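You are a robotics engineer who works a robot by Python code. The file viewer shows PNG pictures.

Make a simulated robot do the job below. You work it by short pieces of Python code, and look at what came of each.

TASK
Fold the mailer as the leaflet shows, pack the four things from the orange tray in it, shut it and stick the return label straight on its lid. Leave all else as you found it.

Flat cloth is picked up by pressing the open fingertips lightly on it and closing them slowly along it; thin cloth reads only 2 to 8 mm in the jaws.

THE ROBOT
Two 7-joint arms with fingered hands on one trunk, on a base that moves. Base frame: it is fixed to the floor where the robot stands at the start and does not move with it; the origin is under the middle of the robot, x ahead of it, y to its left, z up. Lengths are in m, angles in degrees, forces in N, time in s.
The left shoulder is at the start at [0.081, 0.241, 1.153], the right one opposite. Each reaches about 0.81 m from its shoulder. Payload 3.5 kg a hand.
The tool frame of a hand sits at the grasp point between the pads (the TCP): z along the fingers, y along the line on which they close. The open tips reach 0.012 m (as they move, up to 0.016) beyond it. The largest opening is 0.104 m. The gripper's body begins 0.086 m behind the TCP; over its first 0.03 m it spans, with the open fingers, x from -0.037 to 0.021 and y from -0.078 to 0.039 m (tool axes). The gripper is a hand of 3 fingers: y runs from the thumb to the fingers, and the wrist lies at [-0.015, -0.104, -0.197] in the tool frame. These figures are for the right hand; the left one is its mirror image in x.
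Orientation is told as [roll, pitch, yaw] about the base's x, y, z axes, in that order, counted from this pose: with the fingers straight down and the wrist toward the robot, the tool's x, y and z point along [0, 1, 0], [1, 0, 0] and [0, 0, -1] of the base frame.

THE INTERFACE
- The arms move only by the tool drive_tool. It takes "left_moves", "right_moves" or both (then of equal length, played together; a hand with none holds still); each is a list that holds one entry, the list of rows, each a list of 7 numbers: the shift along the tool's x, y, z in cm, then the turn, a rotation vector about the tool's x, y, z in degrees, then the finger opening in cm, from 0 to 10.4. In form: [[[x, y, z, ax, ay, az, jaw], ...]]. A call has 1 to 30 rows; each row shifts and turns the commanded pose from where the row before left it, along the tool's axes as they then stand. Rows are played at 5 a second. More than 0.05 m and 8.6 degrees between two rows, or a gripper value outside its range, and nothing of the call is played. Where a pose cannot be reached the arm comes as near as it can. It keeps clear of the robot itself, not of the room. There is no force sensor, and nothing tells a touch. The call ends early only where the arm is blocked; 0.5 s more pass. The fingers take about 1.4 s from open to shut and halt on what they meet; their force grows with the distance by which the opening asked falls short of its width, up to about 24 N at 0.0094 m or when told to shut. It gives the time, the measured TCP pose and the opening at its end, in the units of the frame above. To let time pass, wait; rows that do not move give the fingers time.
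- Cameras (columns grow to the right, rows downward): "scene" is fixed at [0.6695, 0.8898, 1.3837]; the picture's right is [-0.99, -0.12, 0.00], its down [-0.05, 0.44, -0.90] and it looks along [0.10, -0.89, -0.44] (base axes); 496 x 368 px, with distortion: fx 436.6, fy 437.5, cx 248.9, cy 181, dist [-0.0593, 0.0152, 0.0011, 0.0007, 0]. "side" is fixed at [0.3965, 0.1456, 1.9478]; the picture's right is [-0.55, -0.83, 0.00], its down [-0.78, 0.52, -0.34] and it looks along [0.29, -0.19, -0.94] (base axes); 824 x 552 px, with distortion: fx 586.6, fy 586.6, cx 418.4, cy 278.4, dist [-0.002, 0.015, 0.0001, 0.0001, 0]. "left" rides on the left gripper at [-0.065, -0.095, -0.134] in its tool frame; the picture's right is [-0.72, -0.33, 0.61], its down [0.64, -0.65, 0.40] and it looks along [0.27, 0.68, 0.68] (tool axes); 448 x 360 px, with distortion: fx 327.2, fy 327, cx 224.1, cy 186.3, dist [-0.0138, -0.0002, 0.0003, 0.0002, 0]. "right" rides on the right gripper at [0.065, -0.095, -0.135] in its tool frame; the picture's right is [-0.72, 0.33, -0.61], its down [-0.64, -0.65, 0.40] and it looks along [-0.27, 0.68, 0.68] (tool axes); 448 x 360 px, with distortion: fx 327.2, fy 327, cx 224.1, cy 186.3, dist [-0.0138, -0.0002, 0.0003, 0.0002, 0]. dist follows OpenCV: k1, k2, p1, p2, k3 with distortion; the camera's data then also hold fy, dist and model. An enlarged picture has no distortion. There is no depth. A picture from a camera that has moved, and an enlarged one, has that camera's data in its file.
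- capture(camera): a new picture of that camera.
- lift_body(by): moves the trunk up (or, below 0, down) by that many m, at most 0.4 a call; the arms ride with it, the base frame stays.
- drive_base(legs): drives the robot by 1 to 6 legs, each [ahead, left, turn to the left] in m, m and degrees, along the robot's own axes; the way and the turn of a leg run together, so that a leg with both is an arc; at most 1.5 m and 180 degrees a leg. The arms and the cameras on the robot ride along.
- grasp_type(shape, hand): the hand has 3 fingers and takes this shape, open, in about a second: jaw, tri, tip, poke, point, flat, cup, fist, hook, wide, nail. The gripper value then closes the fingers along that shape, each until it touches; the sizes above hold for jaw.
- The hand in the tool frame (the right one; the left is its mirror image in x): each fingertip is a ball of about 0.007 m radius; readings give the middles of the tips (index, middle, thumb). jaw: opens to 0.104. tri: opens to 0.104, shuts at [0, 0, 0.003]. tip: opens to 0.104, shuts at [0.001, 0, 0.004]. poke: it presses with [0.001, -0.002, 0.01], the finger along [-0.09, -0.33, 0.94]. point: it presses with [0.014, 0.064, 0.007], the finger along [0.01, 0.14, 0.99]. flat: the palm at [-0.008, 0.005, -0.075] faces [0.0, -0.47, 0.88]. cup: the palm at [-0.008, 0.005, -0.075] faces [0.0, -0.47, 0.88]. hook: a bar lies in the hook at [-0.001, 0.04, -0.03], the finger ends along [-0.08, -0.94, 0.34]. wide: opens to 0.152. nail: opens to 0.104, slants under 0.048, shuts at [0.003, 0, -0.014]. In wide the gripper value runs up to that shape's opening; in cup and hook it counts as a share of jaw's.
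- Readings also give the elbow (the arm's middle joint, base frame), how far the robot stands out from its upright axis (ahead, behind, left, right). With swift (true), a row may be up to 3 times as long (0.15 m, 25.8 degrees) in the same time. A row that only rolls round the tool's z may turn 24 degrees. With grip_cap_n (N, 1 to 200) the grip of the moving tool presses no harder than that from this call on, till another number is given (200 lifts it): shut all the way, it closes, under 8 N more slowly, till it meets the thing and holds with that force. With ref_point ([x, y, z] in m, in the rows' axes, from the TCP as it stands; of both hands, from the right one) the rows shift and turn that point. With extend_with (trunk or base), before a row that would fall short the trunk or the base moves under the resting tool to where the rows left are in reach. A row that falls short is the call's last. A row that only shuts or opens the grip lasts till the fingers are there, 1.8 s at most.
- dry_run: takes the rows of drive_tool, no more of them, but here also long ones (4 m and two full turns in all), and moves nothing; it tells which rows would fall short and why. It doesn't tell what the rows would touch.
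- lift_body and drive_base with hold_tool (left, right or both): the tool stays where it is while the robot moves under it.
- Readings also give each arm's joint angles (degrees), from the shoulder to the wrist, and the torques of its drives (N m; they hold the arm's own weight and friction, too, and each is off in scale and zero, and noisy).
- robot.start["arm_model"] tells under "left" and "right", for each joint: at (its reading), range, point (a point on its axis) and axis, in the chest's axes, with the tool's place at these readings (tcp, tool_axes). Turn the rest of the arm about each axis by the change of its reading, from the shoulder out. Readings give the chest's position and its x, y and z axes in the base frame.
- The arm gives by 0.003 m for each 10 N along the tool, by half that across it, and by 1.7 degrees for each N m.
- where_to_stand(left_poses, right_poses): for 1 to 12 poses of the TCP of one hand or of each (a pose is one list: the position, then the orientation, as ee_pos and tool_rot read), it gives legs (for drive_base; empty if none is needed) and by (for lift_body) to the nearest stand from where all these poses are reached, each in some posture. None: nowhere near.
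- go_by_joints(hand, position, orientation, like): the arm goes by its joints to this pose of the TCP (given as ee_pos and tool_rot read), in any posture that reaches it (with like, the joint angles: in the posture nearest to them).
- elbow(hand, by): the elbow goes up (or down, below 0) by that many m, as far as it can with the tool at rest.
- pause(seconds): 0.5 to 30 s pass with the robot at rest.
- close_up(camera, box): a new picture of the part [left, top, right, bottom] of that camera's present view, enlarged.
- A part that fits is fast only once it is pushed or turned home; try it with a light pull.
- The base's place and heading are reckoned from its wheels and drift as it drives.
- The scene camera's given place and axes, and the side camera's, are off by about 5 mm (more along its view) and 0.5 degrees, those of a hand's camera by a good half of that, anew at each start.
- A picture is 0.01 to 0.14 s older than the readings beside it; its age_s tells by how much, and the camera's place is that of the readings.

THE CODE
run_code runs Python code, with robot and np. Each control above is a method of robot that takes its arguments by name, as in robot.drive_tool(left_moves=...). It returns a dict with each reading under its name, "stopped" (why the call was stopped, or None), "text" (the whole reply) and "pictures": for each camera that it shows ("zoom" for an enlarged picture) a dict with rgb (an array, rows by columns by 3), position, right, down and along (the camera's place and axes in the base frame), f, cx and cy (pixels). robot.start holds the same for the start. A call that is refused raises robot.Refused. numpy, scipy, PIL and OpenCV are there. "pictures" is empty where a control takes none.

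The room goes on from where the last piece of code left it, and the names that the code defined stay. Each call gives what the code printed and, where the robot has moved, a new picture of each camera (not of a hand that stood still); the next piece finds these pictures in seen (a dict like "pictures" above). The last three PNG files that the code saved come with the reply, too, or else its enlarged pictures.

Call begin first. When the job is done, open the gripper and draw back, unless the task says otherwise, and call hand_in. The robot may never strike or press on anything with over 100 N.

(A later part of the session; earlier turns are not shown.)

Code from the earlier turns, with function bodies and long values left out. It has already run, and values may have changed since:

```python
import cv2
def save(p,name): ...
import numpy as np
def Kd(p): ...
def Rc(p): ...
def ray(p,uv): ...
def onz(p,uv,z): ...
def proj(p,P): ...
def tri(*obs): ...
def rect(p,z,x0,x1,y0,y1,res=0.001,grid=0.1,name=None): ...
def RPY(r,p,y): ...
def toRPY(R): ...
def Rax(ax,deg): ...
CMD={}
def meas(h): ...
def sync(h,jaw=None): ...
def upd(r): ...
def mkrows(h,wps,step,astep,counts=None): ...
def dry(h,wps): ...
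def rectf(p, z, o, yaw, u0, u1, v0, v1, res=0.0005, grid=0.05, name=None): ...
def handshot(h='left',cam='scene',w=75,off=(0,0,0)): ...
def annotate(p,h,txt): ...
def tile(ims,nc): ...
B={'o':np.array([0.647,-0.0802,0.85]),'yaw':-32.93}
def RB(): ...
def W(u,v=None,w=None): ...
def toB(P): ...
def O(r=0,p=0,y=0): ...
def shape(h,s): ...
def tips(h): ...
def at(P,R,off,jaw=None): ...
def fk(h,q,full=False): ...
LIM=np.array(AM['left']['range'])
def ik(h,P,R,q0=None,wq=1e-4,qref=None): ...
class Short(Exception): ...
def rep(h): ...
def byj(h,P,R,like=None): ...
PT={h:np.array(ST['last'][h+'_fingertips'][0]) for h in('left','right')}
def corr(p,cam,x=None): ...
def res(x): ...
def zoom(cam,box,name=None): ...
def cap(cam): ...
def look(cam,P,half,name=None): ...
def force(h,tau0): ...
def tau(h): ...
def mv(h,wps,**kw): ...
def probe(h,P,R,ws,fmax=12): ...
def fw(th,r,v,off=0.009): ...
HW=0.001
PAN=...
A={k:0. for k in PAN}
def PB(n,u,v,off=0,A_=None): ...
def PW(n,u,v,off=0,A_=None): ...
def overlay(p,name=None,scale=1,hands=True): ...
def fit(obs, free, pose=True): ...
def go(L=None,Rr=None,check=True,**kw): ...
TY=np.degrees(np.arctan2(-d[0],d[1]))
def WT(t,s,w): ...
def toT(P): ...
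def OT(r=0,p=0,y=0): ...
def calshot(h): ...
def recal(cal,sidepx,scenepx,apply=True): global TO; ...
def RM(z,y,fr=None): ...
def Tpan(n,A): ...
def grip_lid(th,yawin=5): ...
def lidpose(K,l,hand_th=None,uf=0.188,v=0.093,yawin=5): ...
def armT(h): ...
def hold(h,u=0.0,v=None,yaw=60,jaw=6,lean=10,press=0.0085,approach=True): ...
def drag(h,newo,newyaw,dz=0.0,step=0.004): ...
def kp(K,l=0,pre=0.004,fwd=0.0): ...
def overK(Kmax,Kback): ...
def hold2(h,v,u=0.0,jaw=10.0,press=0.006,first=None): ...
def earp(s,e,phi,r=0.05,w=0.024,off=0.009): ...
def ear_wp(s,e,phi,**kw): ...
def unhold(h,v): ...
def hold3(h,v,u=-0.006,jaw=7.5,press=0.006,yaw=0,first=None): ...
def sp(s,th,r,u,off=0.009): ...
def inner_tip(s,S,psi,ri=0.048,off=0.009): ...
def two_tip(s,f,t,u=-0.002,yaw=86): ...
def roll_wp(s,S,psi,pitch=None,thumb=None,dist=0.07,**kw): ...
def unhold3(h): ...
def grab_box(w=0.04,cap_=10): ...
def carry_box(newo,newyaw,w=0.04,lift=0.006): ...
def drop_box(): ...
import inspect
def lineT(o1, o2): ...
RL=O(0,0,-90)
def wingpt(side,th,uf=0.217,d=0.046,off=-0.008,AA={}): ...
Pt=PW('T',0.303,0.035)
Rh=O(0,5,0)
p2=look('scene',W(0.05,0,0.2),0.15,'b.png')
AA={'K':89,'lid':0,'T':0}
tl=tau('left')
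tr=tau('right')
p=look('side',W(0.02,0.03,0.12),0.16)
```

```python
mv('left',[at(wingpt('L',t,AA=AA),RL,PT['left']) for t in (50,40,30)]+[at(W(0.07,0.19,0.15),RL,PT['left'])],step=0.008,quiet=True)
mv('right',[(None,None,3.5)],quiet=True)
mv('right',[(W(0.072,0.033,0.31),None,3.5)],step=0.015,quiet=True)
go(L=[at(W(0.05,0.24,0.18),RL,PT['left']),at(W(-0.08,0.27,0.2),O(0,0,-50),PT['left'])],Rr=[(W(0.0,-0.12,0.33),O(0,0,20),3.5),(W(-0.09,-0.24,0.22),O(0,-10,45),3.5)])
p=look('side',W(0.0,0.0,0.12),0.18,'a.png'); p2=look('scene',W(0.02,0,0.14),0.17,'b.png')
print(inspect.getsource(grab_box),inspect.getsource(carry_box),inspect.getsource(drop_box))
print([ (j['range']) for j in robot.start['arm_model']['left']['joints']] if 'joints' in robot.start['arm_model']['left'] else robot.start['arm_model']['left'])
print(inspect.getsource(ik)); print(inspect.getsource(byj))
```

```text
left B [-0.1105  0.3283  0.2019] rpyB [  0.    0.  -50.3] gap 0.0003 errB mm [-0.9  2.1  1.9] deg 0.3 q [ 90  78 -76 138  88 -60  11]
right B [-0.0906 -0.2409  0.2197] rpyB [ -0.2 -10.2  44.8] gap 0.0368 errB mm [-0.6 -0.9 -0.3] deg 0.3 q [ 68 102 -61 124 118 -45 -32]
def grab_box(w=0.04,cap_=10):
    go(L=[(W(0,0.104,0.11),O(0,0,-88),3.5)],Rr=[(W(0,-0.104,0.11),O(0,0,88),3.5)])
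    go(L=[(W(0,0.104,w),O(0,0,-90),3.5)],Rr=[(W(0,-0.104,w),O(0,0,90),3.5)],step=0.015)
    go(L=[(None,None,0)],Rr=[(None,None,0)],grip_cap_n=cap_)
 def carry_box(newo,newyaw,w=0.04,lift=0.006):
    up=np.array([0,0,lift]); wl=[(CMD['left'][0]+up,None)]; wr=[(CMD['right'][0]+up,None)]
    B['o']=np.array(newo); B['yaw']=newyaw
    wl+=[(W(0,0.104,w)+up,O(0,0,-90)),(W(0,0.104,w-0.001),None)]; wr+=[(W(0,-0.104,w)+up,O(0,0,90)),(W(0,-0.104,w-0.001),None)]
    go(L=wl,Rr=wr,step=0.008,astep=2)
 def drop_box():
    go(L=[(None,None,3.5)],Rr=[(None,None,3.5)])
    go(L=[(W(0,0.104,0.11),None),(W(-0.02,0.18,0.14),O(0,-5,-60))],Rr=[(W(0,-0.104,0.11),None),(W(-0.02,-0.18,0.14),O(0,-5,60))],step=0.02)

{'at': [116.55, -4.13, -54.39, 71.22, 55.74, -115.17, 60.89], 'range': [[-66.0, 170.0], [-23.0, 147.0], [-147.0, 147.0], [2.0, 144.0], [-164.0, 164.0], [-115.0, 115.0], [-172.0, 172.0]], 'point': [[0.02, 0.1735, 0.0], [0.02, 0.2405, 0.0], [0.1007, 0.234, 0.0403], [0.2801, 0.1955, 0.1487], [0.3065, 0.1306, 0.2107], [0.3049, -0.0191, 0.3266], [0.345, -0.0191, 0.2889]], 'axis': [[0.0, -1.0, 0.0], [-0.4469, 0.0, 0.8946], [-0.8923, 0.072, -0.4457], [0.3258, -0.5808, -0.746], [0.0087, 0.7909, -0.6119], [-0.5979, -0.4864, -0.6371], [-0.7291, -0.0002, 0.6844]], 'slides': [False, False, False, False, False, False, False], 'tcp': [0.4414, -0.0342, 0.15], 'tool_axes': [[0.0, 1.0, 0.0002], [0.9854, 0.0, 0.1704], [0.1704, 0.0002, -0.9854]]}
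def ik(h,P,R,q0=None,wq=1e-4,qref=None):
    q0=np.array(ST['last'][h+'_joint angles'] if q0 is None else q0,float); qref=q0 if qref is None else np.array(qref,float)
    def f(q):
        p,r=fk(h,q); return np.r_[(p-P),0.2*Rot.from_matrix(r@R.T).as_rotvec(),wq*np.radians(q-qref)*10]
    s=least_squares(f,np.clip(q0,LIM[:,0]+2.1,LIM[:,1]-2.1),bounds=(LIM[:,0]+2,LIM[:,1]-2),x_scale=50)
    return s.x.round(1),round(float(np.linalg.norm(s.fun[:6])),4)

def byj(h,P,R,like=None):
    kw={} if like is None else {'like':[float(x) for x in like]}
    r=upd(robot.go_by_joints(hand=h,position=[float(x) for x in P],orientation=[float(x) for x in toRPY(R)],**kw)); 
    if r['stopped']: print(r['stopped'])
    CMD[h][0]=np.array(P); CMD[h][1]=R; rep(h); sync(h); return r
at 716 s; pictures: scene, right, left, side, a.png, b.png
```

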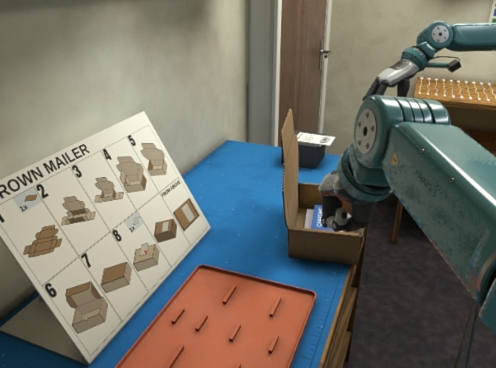

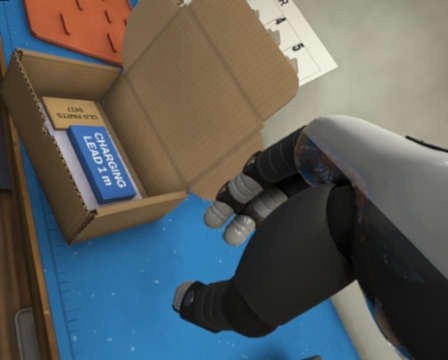

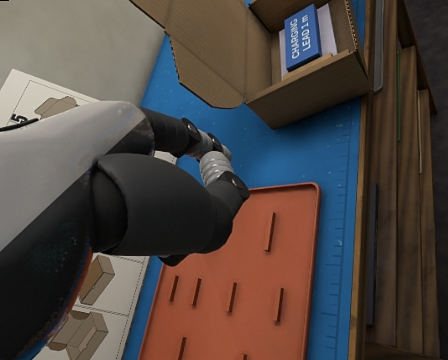

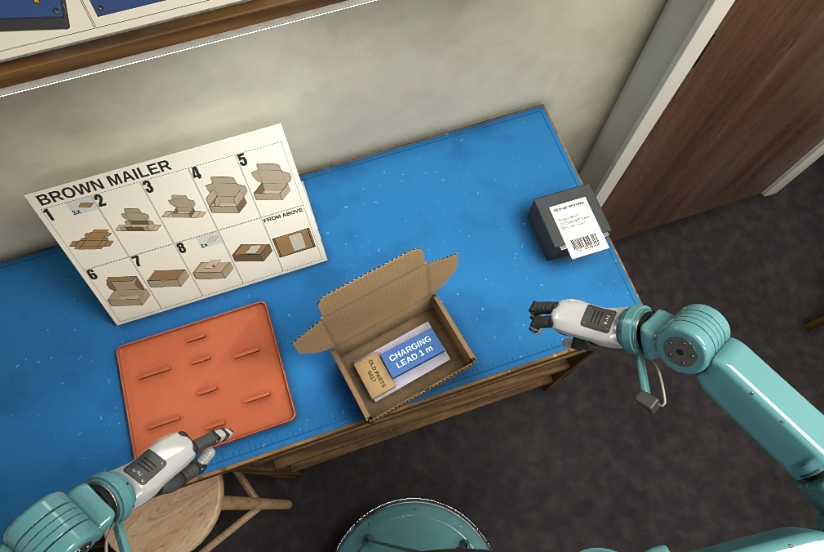

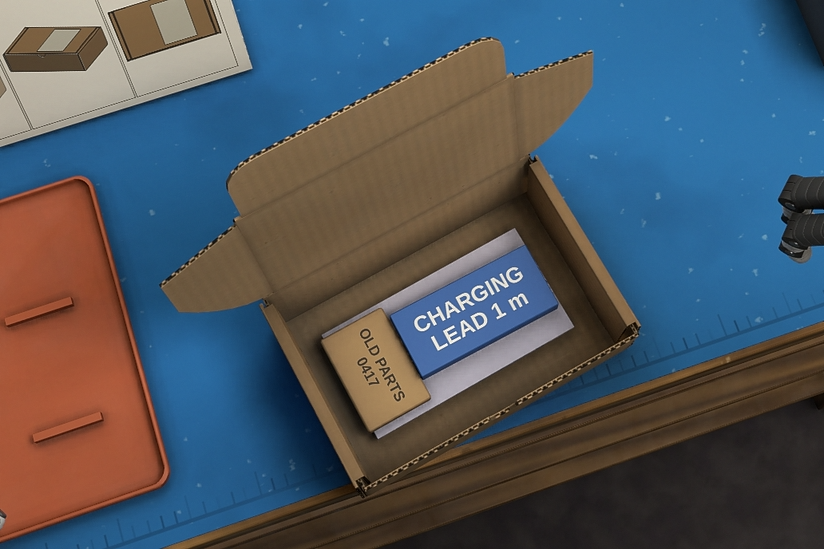

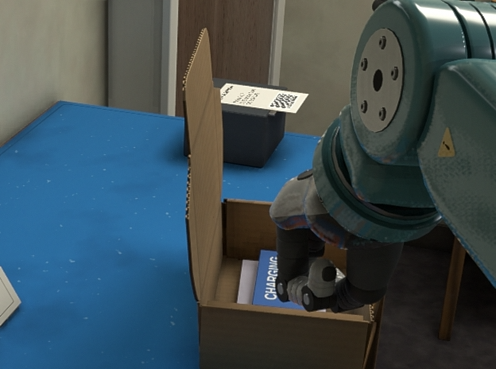

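```python
A['WL']=0
fit([(p,(161,285),'WL',0.243,0.155),(p,(592,51),'WR',0.243,-0.155),(p,(236,219),'lid',0.271,0.097),(p,(512,73),'lid',0.271,-0.097),(p,(364,491),'F',-0.136,0.105),(p,(638,329),'F',-0.136,-0.105),
     (p,(264,302),'K',0.136,0.105),(p,(533,157),'K',0.136,-0.105),(p2,(201,303),'K',0.136,0.105),(p2,(373,318),'F',-0.136,0.105),(p2,(190,189),'WL',0.243,0.155)],['K','F','lid','WL','WR'])
overlay(p,'a.png'); print(toT(B['o']),B['yaw']-TY)
Bsave=dict(B)
def winggrip(side,th,psi,beta,thumb_out=True,uf=0.226,d=0.044,AA={'K':90,'lid':0}):
    s=1 if side=='L' else -1
    P=PW('W'+side,uf,s*(0.097+d),0,{**AA,'W'+side:th})
    a=np.radians(psi); b=np.radians(beta)
    r=np.array([-np.sin(a),s*np.cos(a),0]); n=np.array([np.cos(a),s*np.sin(a),0])
    z=-r*np.cos(b)-np.array([0,0,1])*np.sin(b); y=-n if thumb_out else n
    return P,RM(z,y)
B['o']=WT(0.115,0.55,0); B['yaw']=TY
rng=np.random.default_rng(0)
def sols(h,P,R,n=14):
    out=[]
    for i in range(n):
        q0=rng.uniform(LIM[:,0]*0.7,LIM[:,1]*0.7); q,e=ik(h,P,R,q0,qref=LIM.mean(1))
        if e<0.002 and all(np.abs(q-o).max()>25 for o in out): out.append(q)
    return [np.round(o).astype(int).tolist() for o in out]
for to in (True,False):
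  for beta in (0,30,60):
    for psi in (10,40,70,95):
        P,R=winggrip('L',psi,psi,beta,to); print(to,beta,psi,sols('left',P,R,8))
B.update(Bsave)
```

```text
B [0.5955 0.0369 0.854 ] -4.83 {'K': 89.6, 'F': 84.7, 'lid': -6.5, 'WL': 5.0, 'WR': -0.8} res mm [ 1.4  1.9  1.5  2.6  2.1  2.4  2.7  1.2  1.3  1.7 22.8]
[0.0723 0.472  0.    ] 11.313709215122252
True 0 10 []
True 0 40 [[34, 9, -1, 80, 98, -88, -163], [50, 39, -53, 80, -32, 58, -3]]
True 0 70 [[23, 32, -32, 111, 88, -23, -138], [42, 46, -61, 111, -20, 2, -17]]
True 0 95 [[27, 28, -52, 119, -28, -33, -32], [0, -21, -9, 119, -143, 41, 37]]
True 30 10 []
True 30 40 [[116, -21, 145, 83, 102, 102, -36], [71, 42, -69, 84, -48, 57, 37]]
True 30 70 [[43, 36, -40, 113, -113, 48, 96], [54, 44, -56, 113, 69, -36, -77]]
True 30 95 [[51, 32, -60, 122, 16, -57, -28], [30, 14, -34, 122, -162, 66, 121]]
True 60 10 []
True 60 40 [[64, 13, -27, 69, 81, -105, -110], [87, 29, -80, 69, -56, 76, 64]]
True 60 70 [[59, 26, -42, 96, 78, -77, -70], [81, 38, -74, 96, -84, 54, 111]]
True 60 95 [[63, 28, -54, 108, 55, -70, -31], [58, 24, -47, 108, -128, 75, 145]]
False 0 10 [[48, 46, -66, 96, -112, -10, -101], [21, 18, -14, 96, 85, -31, 30], [44, 45, -60, 96, 56, 7, 88]]
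False 0 40 [[2, -15, -4, 114, 24, -24, 53]]
False 0 70 [[-1, -21, -25, 106, 89, 37, -27], [8, -6, -38, 106, -79, -56, 155]]
False 0 95 [[19, -21, -42, 80, 84, 86, -14], [26, -15, -51, 80, -85, -95, 166]]
False 30 10 [[31, 25, -21, 107, 46, -54, 61], [52, 46, -56, 107, -137, 32, -89]]
False 30 40 [[12, -18, -8, 123, -9, -64, 60], [107, 31, -130, 123, 5, -71, -170]]
False 30 70 [[103, 8, -122, 114, 33, -105, -155], [12, -21, -31, 114, 121, 73, -75], [12, -21, -31, 114, -59, -73, 105]]
False 30 95 [[111, -16, -130, 89, -109, 103, 40], [30, -21, -44, 89, 112, 106, -46], [103, -10, -121, 89, 60, -113, -144], [31, -21, -44, 89, -68, -106, 134]]
False 60 10 [[43, 12, -22, 108, 24, -88, 52], [-63, 145, 54, 108, 48, -37, 121], [80, 41, -78, 108, -134, 61, -88]]
False 60 40 [[30, -21, -14, 114, -29, -95, 52], [92, 31, -95, 114, -142, 87, -43]]
False 60 70 [[35, -21, -30, 102, -49, -110, 87], [35, -21, -30, 102, 131, 110, -93], [110, 8, -114, 102, -116, 95, -5], [90, 12, -93, 102, 44, -113, 162]]
False 60 95 [[112, -9, -119, 79, -95, 100, 8]]
at 716 s; pictures: a.png
```

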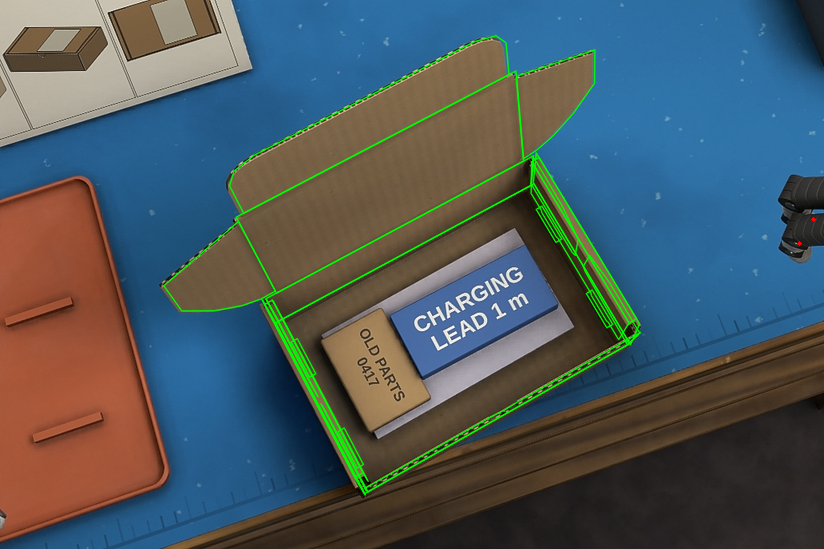

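```python
fit([(p,(161,285),'WL',0.243,0.155),(p,(592,51),'WR',0.243,-0.155),(p,(236,219),'lid',0.271,0.097),(p,(512,73),'lid',0.271,-0.097),(p,(364,491),'F',-0.136,0.105),(p,(638,329),'F',-0.136,-0.105),
     (p,(264,302),'K',0.136,0.105),(p,(533,157),'K',0.136,-0.105),(p2,(201,303),'K',0.136,0.105),(p2,(373,318),'F',-0.136,0.105),(p,(352,480),'PL',-0.066,0.176),(p,(637,322),'PR',-0.066,-0.176),(p,(261,306),'PL',0.066,0.176),(p,(538,157),'PR',0.066,-0.176)],['K','F','lid','WL','WR'])
shape('left','jaw')
go(L=[(W(-0.05,0.16,0.15),O(0,0,-80),3.5)],Rr=[(W(-0.05,-0.16,0.15),O(0,0,70),3.5)])
go(L=[(W(0,0.104,0.11),O(0,0,-88),3.5)],Rr=[(W(0,-0.104,0.11),O(0,0,88),3.5)])
go(L=[(W(0,0.104,0.075),O(0,0,-90),3.5)],Rr=[(W(0,-0.104,0.075),O(0,0,90),3.5)],step=0.015)
```

```text
B [0.5947 0.0382 0.854 ] -4.62 {'K': 89.2, 'F': 85.7, 'lid': -5.9, 'WL': 2.8, 'WR': -0.8} res mm [0.4 0.5 1.  1.2 1.5 2.1 1.1 1.3 1.9 1.9 1.4 1.9 1.5 1.3]
left B [-0.0527  0.1616  0.1523] rpyB [ -0.1   0.  -79.8] gap 0.0378 errB mm [-2.7  1.6  2.3] deg 0.2 q [ 88  37 -85 126  71 -60  23]
right B [-0.0519 -0.1611  0.1515] rpyB [ 0.1  0.1 70. ] gap 0.0368 errB mm [-1.9 -1.1  1.5] deg 0.1 q [ 73  70 -64 102 112 -72 -55]
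left B [-0.0018  0.1065  0.1109] rpyB [ -0.1   0.1 -88. ] gap 0.0345 errB mm [-1.8  2.5  0.9] deg 0.1 q [ 85  26 -87 104  79 -53   1]
right B [-0.0015 -0.1045  0.1083] rpyB [-0.1 -0.3 87.8] gap 0.0368 errB mm [-1.5 -0.5 -1.7] deg 0.4 q [ 73  51 -67  87 110 -79 -69]
left B [-0.002   0.1056  0.0769] rpyB [ -0.1   0.  -90. ] gap 0.0345 errB mm [-2.   1.6  1.9] deg 0.1 q [ 81  25 -89 101  78 -51  -4]
right B [-0.0029 -0.1031  0.0743] rpyB [-0.3  0.  89.9] gap 0.0368 errB mm [-2.9  0.9 -0.7] deg 0.3 q [ 70  49 -68  84 108 -78 -74]
at 722 s; pictures: scene, right, left, side
```

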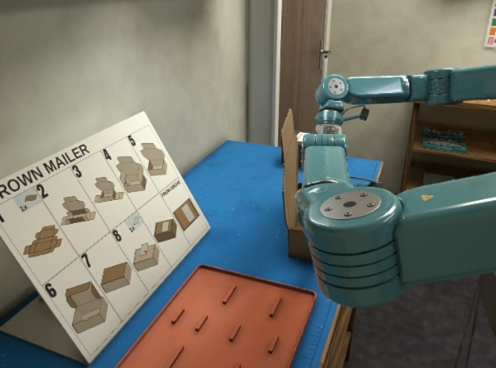

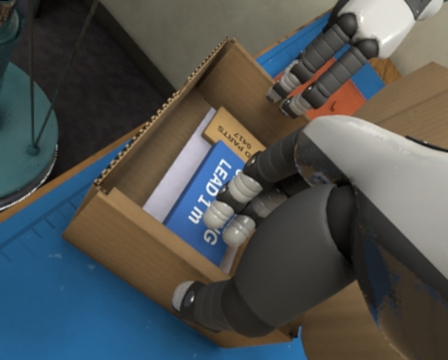

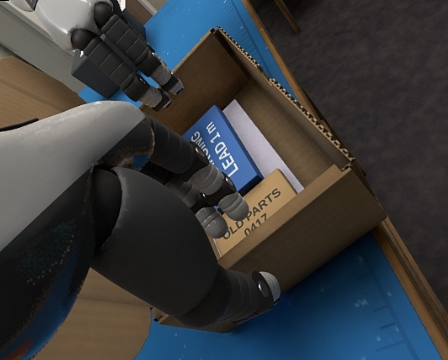

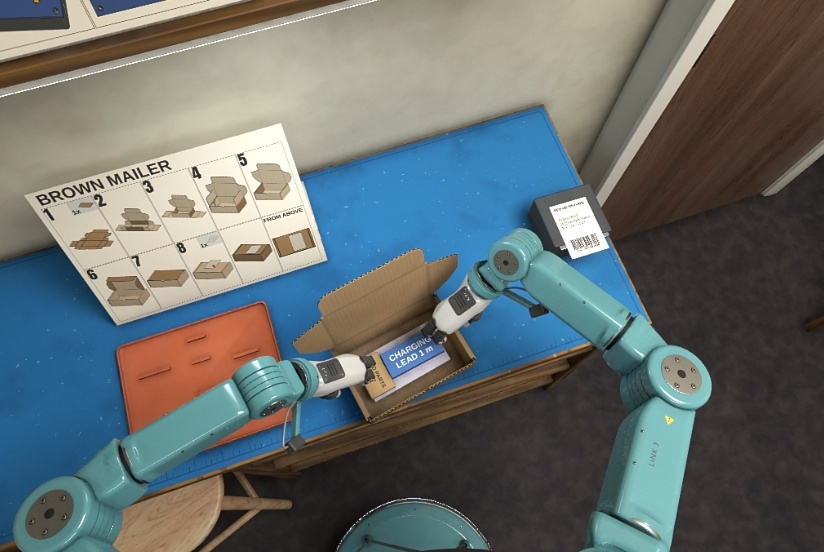

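```python
go(L=[(W(0.002,0.104,0.048),O(0,0,-90),3.0)],Rr=[(W(0.002,-0.104,0.048),O(0,0,90),3.0)],step=0.01,quiet=True)
go(L=[(None,None,0)],Rr=[(None,None,0)],grip_cap_n=12)
carry_box(WT(0.10,0.56,0),TY,w=0.048,lift=0.006)
go(L=[(None,None,3.0)],Rr=[(None,None,3.0)],quiet=True)
go(L=[(W(0,0.104,0.11),None),(W(-0.06,0.2,0.16),O(0,-5,-60))],Rr=[(W(0,-0.104,0.11),None),(W(-0.06,-0.2,0.16),O(0,-5,60))],step=0.02)
p=look('side',W(0.0,0.0,0.12),0.18,'a.png'); overlay(p,'b.png')
for h,sd in (('left','L'),('right','R')):
  for beta in (10,25):
    for psi in (25,35,60,95):
        P,R=winggrip(sd,0 if psi<40 else psi,psi,beta,True); print(h,beta,psi,sols(h,P,R,6))
```

```text
left B [0.0005 0.1049 0.048 ] rpyB [ -0.1  -0.  -89.9] gap 0.0054 errB mm [-1.5  0.9  0. ] deg 0.2 q [ 78  24 -90  98  76 -48  -5]
right B [ 0.0009 -0.1053  0.0472] rpyB [-0.3  0.  89.9] gap 0.0064 errB mm [-1.1 -1.3 -0.8] deg 0.3 q [ 67  48 -68  81 107 -76 -77]
left B [-0.0022  0.104   0.0486] rpyB [ -0.3  -0.4 -90.1] gap 0.0051 errB mm [-2.2 -0.   1.6] deg 0.5 q [ 77  32 -83  85  99 -56 -46]
right B [-0.0001 -0.105   0.048 ] rpyB [-0.2 -0.4 89.9] gap 0.0056 errB mm [-0.1 -1.   1. ] deg 0.5 q [ 68  42 -71  88  99 -64 -54]
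left B [-0.0594  0.1998  0.1602] rpyB [  0.1  -5.2 -60.1] gap 0.0287 errB mm [ 0.6 -0.2  0.2] deg 0.2 q [ 85  64 -81 124  85 -49  -1]
right B [-0.059  -0.1998  0.1583] rpyB [ 0.  -5.1 59.8] gap 0.0297 errB mm [ 1.   0.2 -1.7] deg 0.2 q [ 69  75 -64 120  97 -53 -20]
left 10 25 [[65, 31, -57, 55, -38, 85, 3], [100, 25, -143, 55, -147, -84, 149]]
left 10 35 [[60, 38, -57, 71, -37, 68, 7], [43, 12, -2, 71, 95, -97, -157], [105, -11, 145, 71, 107, 113, -50]]
left 10 60 [[24, 30, -21, 110, 92, -48, -134], [59, 54, -74, 110, -29, 14, 8], [-64, 145, 27, 110, -93, -45, 98]]
left 10 95 [[33, 33, -56, 126, -13, -44, -31]]
left 25 25 [[72, 32, -63, 58, -44, 84, 18], [105, -13, 138, 58, -81, -113, 145], [56, 11, -7, 58, 87, -109, -152]]
left 25 35 [[68, 39, -64, 73, -44, 68, 25], [111, -14, 145, 73, 99, 105, -38], [106, -20, 133, 73, -70, -113, 144], [49, 16, -11, 73, 92, -97, -143]]
left 25 60 [[91, 53, -105, 110, -25, 11, 27], [37, 38, -33, 110, 87, -50, -110]]
left 25 95 [[46, 35, -58, 127, 9, -55, -28]]
right 10 25 [[55, 20, -4, 47, 100, -113, -170], [96, 32, -140, 46, -153, -94, 151], [65, 35, -53, 46, -39, 97, -1]]
right 10 35 [[58, 44, -51, 64, -36, 80, 4]]
right 10 60 [[42, 62, -53, 106, -32, 29, 8], [18, 28, -3, 106, 98, -64, -141]]
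right 10 95 [[28, 49, -48, 130, -10, -34, -26]]
right 25 25 [[71, 37, -59, 51, -45, 94, 13]]
right 25 35 [[50, 21, -3, 67, 93, -106, -148], [66, 45, -58, 67, -43, 79, 20], [110, -2, 145, 67, 90, 108, -40], [107, -5, 138, 67, -83, -113, 140]]
right 25 60 [[57, 63, -63, 108, -52, 33, 43], [-62, 124, 39, 108, 32, 26, -25], [28, 38, -14, 108, 95, -63, -121]]
right 25 95 [[42, 52, -53, 131, 16, -44, -28], [-64, 135, 40, 131, -21, -46, 47]]
at 733 s; pictures: scene, right, left, side, a.png, b.png
```

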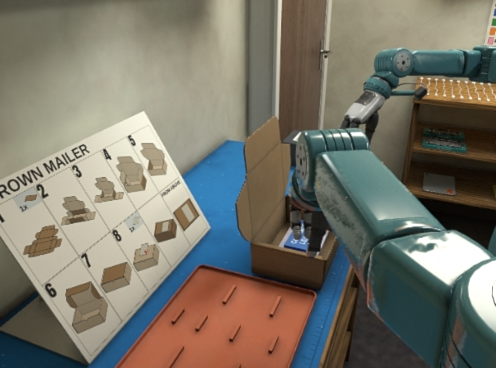

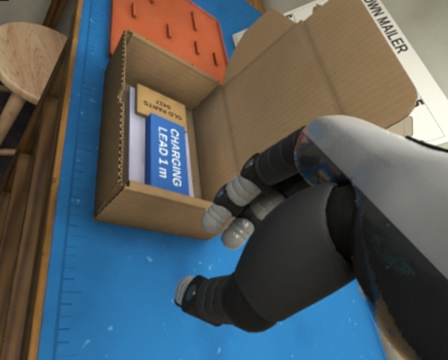

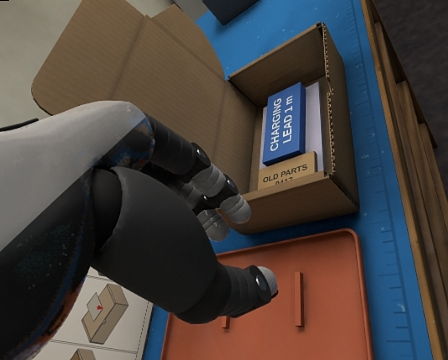

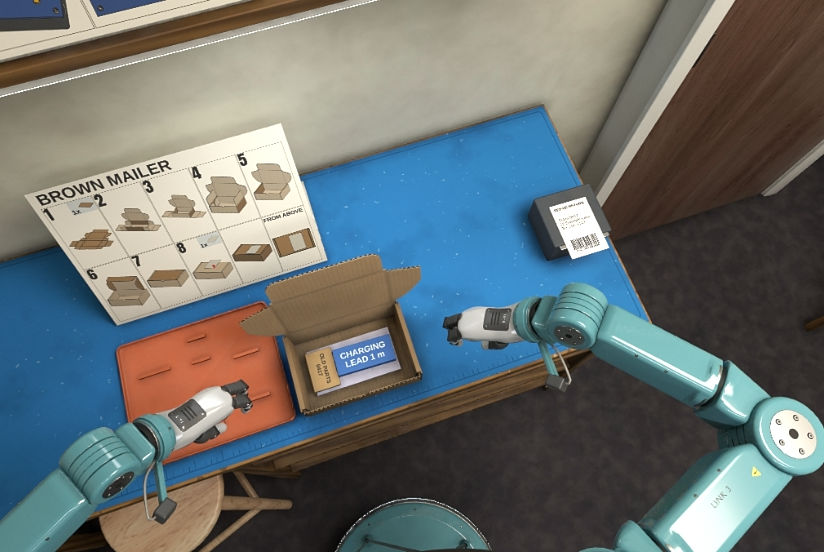

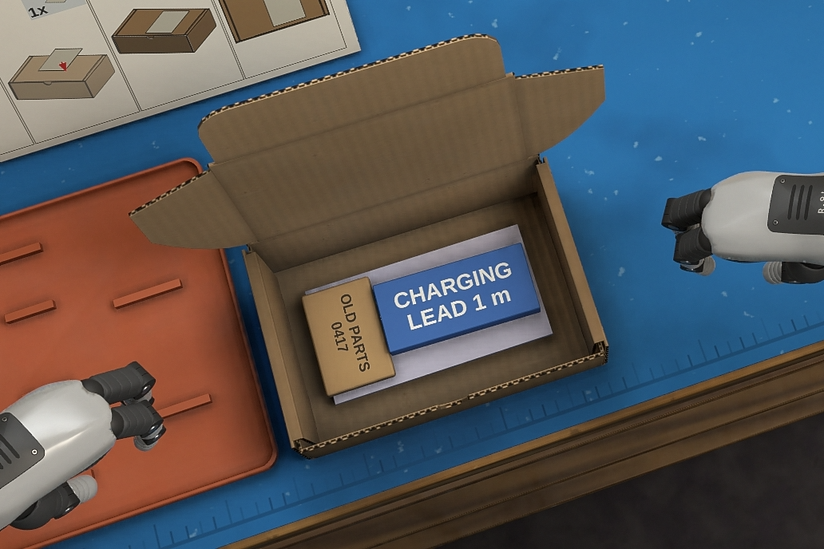

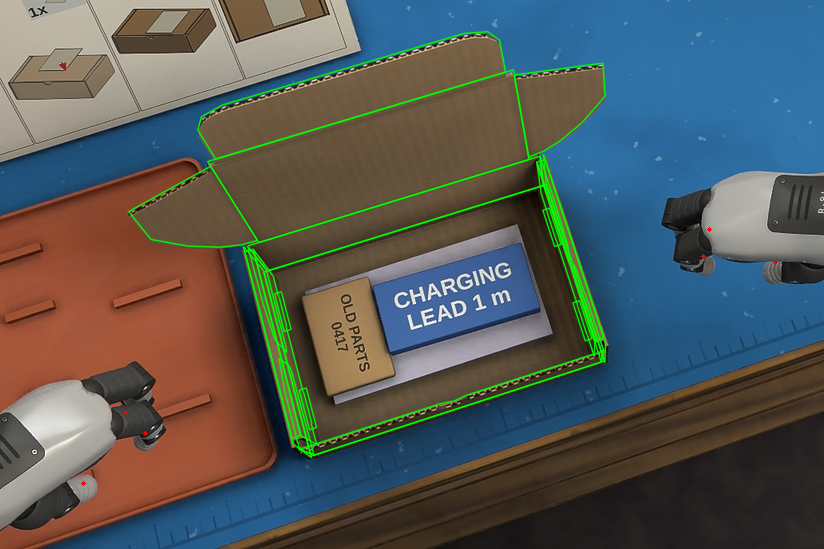

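```python
mv('left',[(W(-0.1,0.3,0.16),O(0,-5,-60))],quiet=True)
def tgrip(phi,lid,pitch,K=89,v=0.0,uf=0.313):
    R=O(0,pitch,0); return at(PW('T',uf,v,0,{'K':K,'lid':lid,'T':phi}),R,[0,0,0.004],None)
P0,R0_,_=tgrip(0,A['lid'],0,K=A['K'])
path=[tgrip(f,l,-pt) for f,l,pt in [(0,0,8),(6,4,18),(14,5,28),(22,5,35),(30,5,41),(38,5,47),(46,4,53),(54,4,59),(62,4,65),(70,4,71),(78,4,77),(86,4,82),(94,4,87),(100,4,90),(106,4,92)]]
print(dry('right',[(W(-0.03,-0.1,0.30),O(0,0,20),4),(P0+[0,0,0.06],R0_,4),(P0,R0_,3)]+path))
mv('right',[(W(-0.03,-0.1,0.30),O(0,0,20),4),(P0+[0,0,0.055],R0_,4)],quiet=True)
mv('right',[(P0,R0_,3.2)],step=0.012,quiet=True)
mv('right',[(None,None,0)],grip_cap_n=18)
upd(robot.pause(seconds=0.5)); tr=tau('right')
mv('right',path[:7],step=0.005,astep=4); print(force('right',tr))
A.update(K=89,lid=4,T=46)
p2=look('scene',W(0.02,0,0.14),0.17); overlay(p2,'b.png',2);
```

```text
every row is in reach
right fingertips at the last pose, as now bent (base frame): [[0.669, 0.113, 1.065], [0.664, 0.096, 1.065], [0.668, 0.107, 1.02]]
right B [ 0.09   -0.0007  0.2473] rpyB [ 0.  -0.1  0. ] gap 0.0001 errB mm [-0.6 -0.7 -0.5] deg 0.1 q [ 97  17 -76  88  55 -90  67]
right B [ 0.0264 -0.0015  0.2382] rpyB [  0.2 -53.4  -0.3] gap 0.0001 errB mm [-1.8 -1.5  5.4] deg 0.4 q [  90   22 -105  127  -13 -107  100]
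[-0.6  1.4  6.7]
at 745 s; pictures: scene, right, left, side, b.png
```

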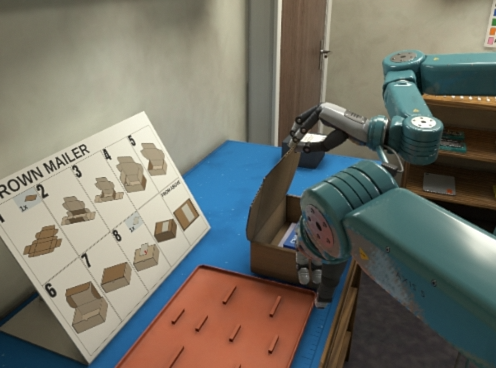

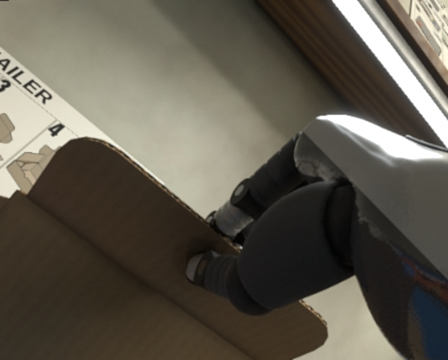

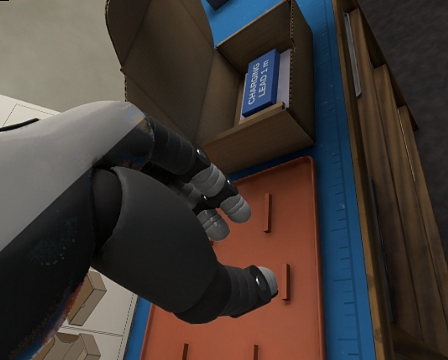

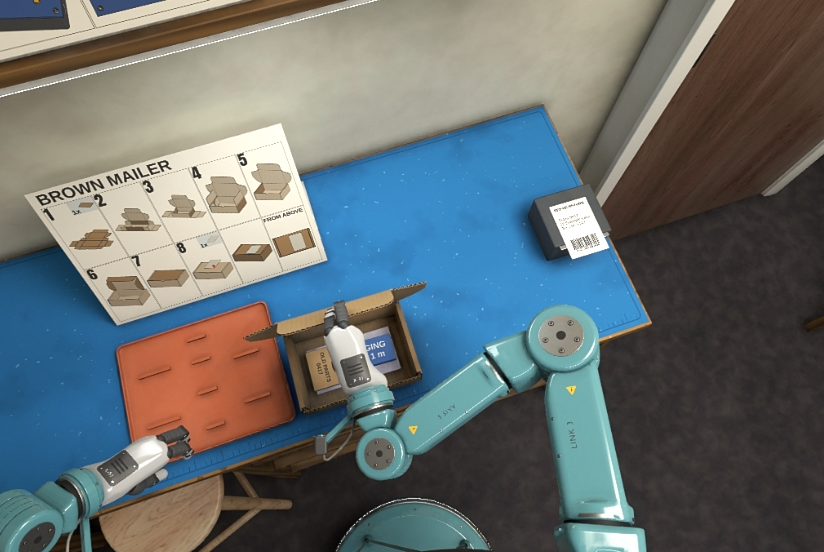

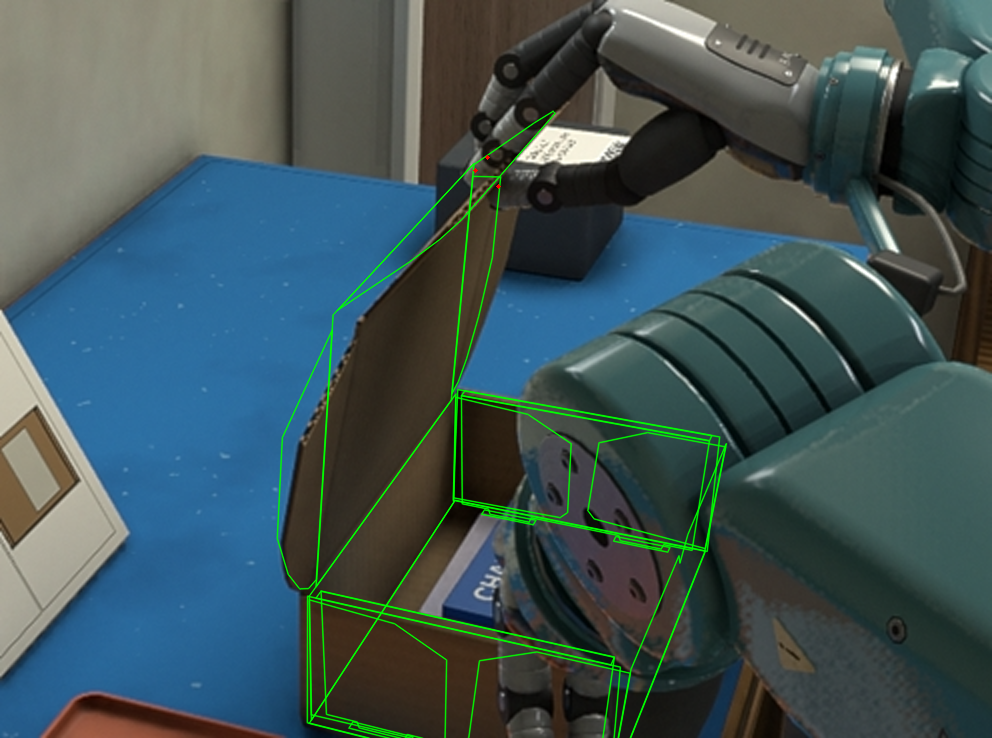

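```python
path=[tgrip(f,l,-pt) for f,l,pt in [(54,2,56),(62,2,61),(70,2,66),(78,2,72),(86,2,78)]]
mv('right',path,step=0.005,astep=4); print(force('right',tr))
A.update(K=89,lid=2,T=86)
p2=look('scene',W(0.02,0,0.14),0.17); overlay(p2,'b.png',2); save(cv2.resize(p2['rgb'],None,fx=2,fy=2,interpolation=cv2.INTER_CUBIC),'a.png')
```

```text
right B [ 0.019  -0.0016  0.21  ] rpyB [  1.  -78.5  -1.1] gap 0.0001 errB mm [-3.  -1.6  4. ] deg 0.5 q [  75   19 -114  112  -54 -109  102]
[ 7.6 -0.1  6.1]
at 747 s; pictures: scene, right, side, b.png, a.png
```

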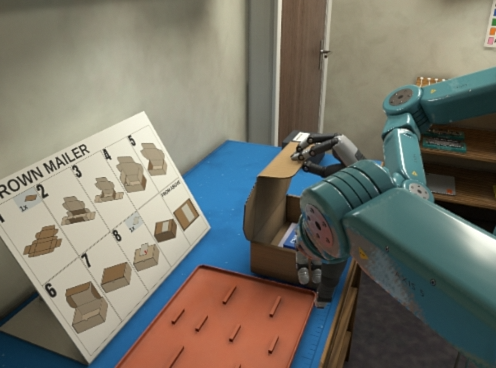

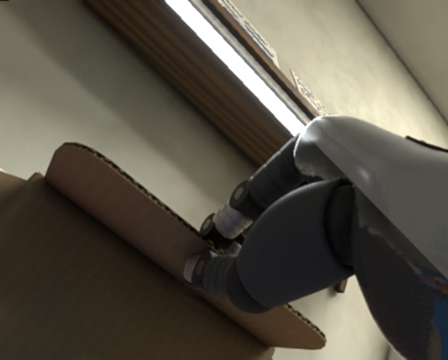

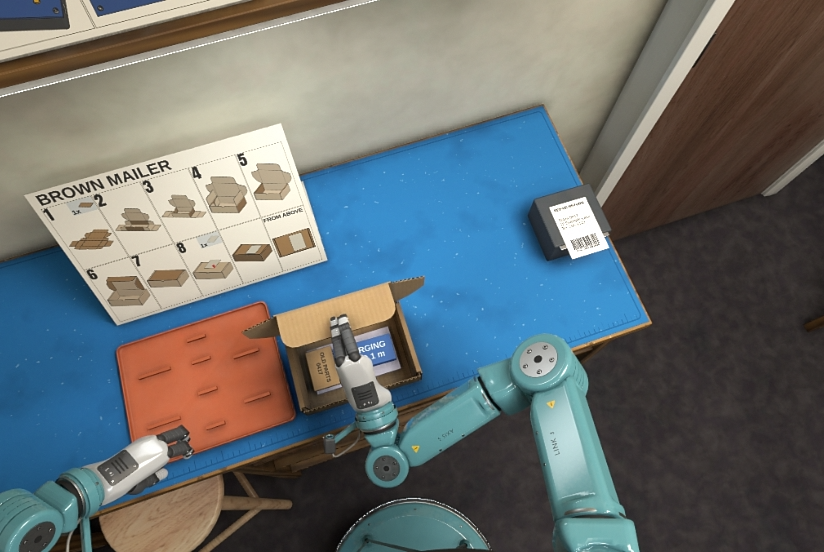

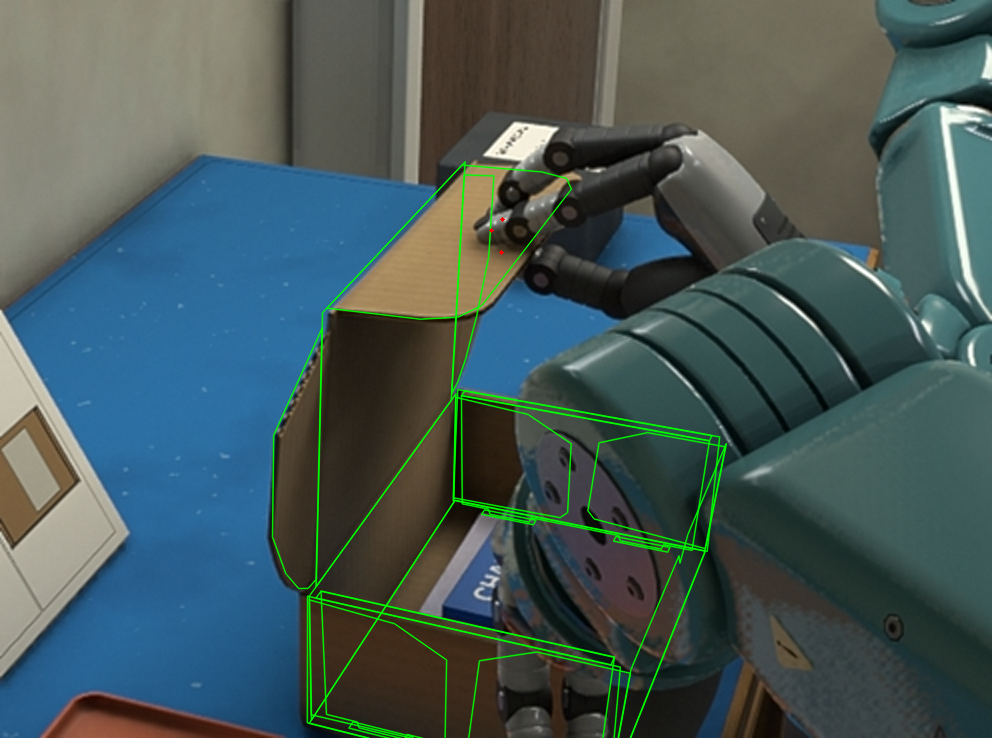

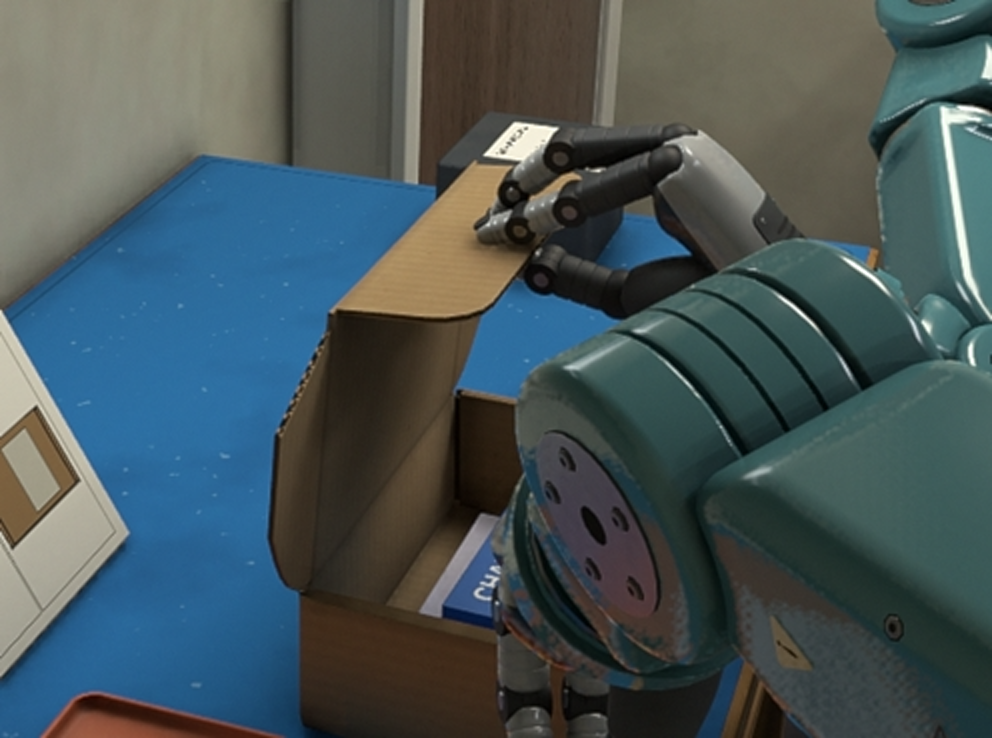

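```python
path=[tgrip(f,l,-pt) for f,l,pt in [(94,1,83),(102,0,88),(108,-1,92),(113,-1,95)]]
mv('right',path,step=0.005,astep=4)
A.update(K=89,lid=0,T=108)
p2=look('scene',W(0.02,0,0.14),0.17); overlay(p2,'b.png',2); save(cv2.resize(p2['rgb'],None,fx=2,fy=2,interpolation=cv2.INTER_CUBIC),'a.png')
```

```text
right B [ 0.0304 -0.0015  0.1903] rpyB [ 175.8  -84.4 -176. ] gap 0.0001 errB mm [-1.3 -1.5  2.8] deg 0.7 q [  62   17 -108   92  -78 -105  109]
at 749 s; pictures: scene, right, side, b.png, a.png
```

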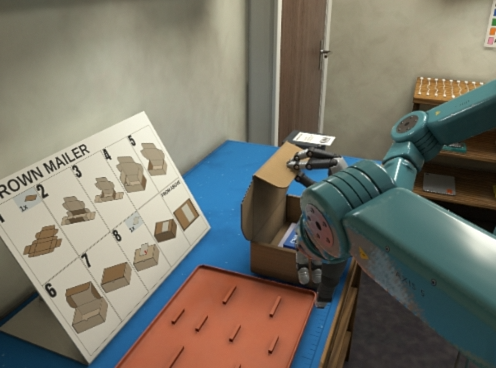

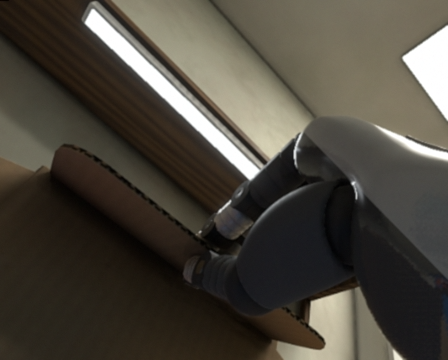

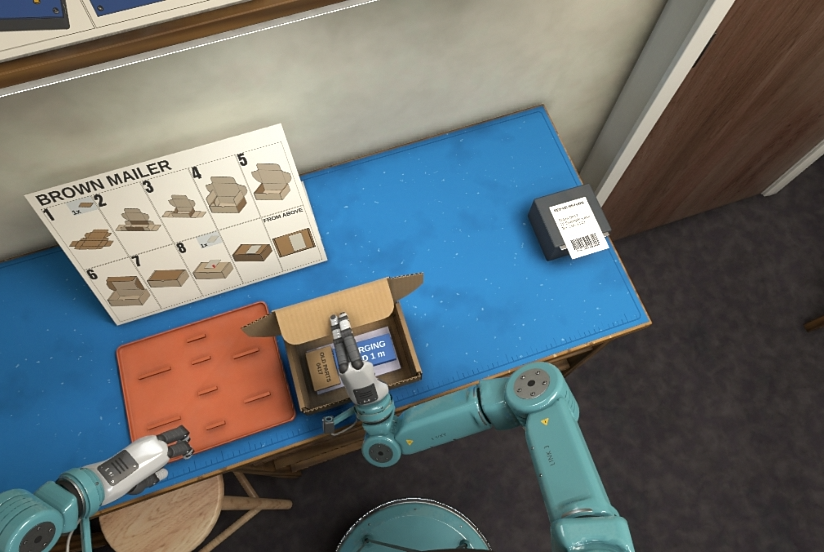

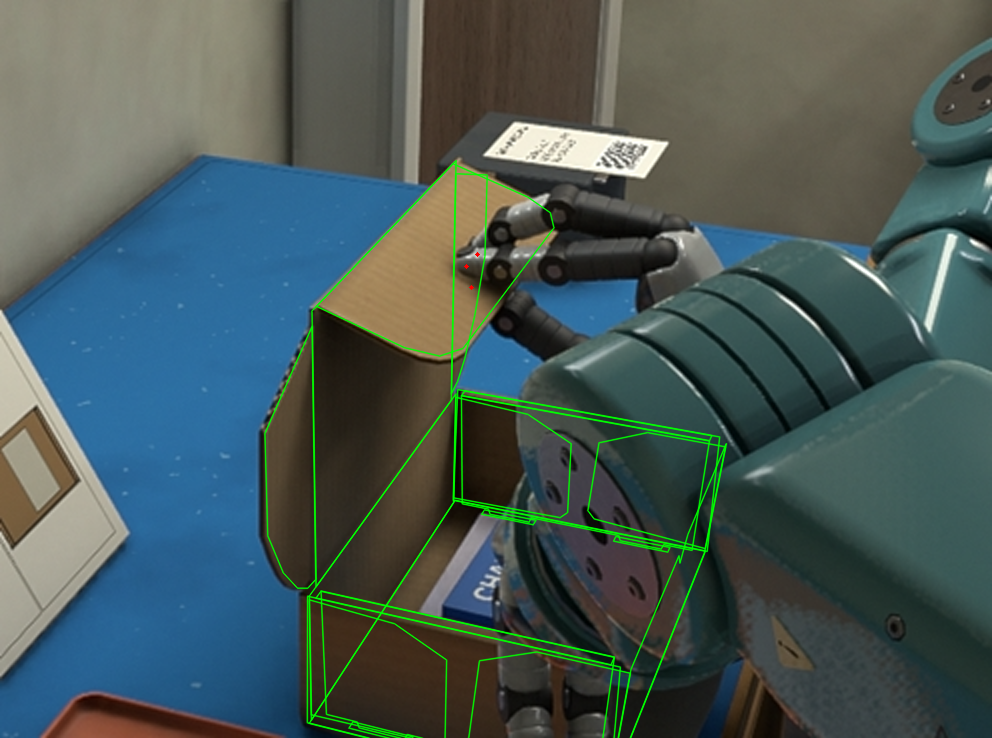

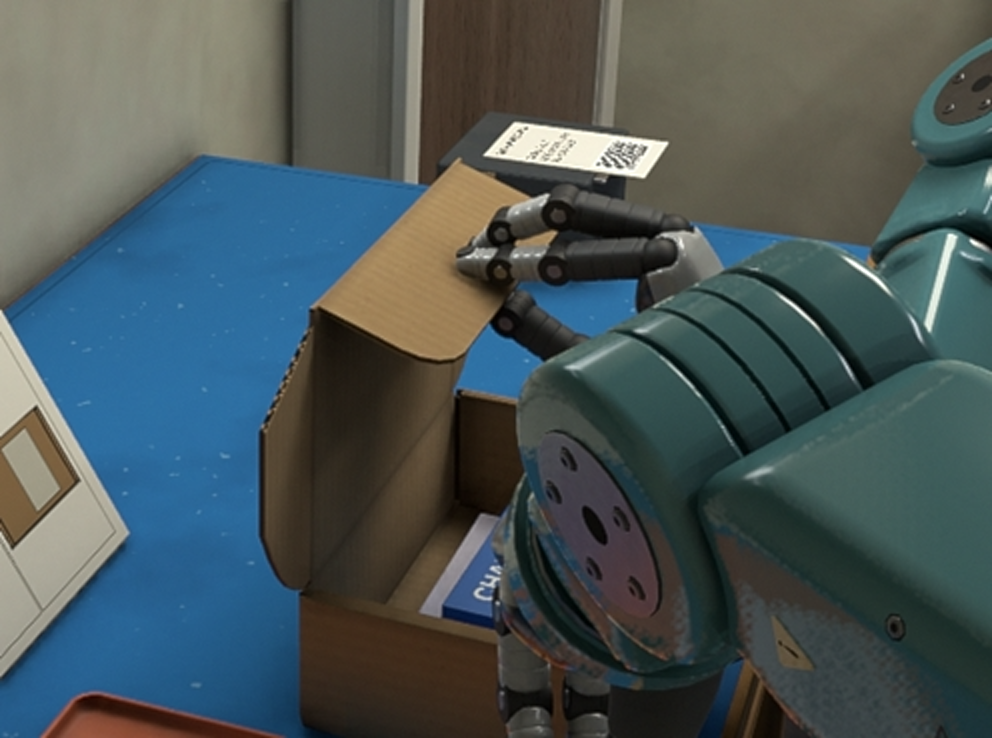

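```python
path=[tgrip(f,l,-pt) for f,l,pt in [(102,0,88),(90,0,80),(80,0,72),(72,0,66)]]
mv('right',path,step=0.005,astep=4,quiet=True)
mv('right',[(None,None,3.5)],quiet=True)
P,R,_=CMD['right']; mv('right',[(P-R[:,2]*0.06,R,3.5)],step=0.015,quiet=True)
mv('right',[(W(-0.05,-0.12,0.25),O(0,-40,20),3.5),(W(-0.03,-0.24,0.2),O(0,-10,60),3.5)])
A.update(K=87,lid=0,T=70)
p2=look('scene',W(0.02,0,0.14),0.17); overlay(p2,'b.png',2); p=look('side',W(0.0,0.0,0.12),0.18); overlay(p,'a.png');
```

```text
DRY right right hand would fall short: row 1, 2 (row 1: joint 4 at its end (1 is at the shoulder); short by 0.082 m and 21.0 degrees; another posture of the arm reaches the last pose; with extend_with the robot looks for a place from which the rows are in reach)
right fingertips at the last pose, as now bent (base frame): [[0.564, -0.087, 1.054], [0.575, -0.1, 1.054], [0.533, -0.126, 1.047]]
Traceback (most recent call last):
  File "code131", line 5, in <module>
    mv('right',[(W(-0.05,-0.12,0.25),O(0,-40,20),3.5),(W(-0.03,-0.24,0.2),O(0,-10,60),3.5)])
    ~~^^^^^^^^^^^^^^^^^^^^^^^^^^^^^^^^^^^^^^^^^^^^^^^^^^^^^^^^^^^^^^^^^^^^^^^^^^^^^^^^^^^^^^
  File "code19", line 10, in mv
    def mv(h,wps,**kw): return go(**{'L' if h=='left' else 'Rr':wps},**kw)
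                               ~~^^^^^^^^^^^^^^^^^^^^^^^^^^^^^^^^^^^^^^^^^
  File "code30", line 12, in go
    print('DRY',h,t); raise Short()
                      ^^^^^^^^^^^^^
Short
at 754 s; pictures: scene, right, side
```

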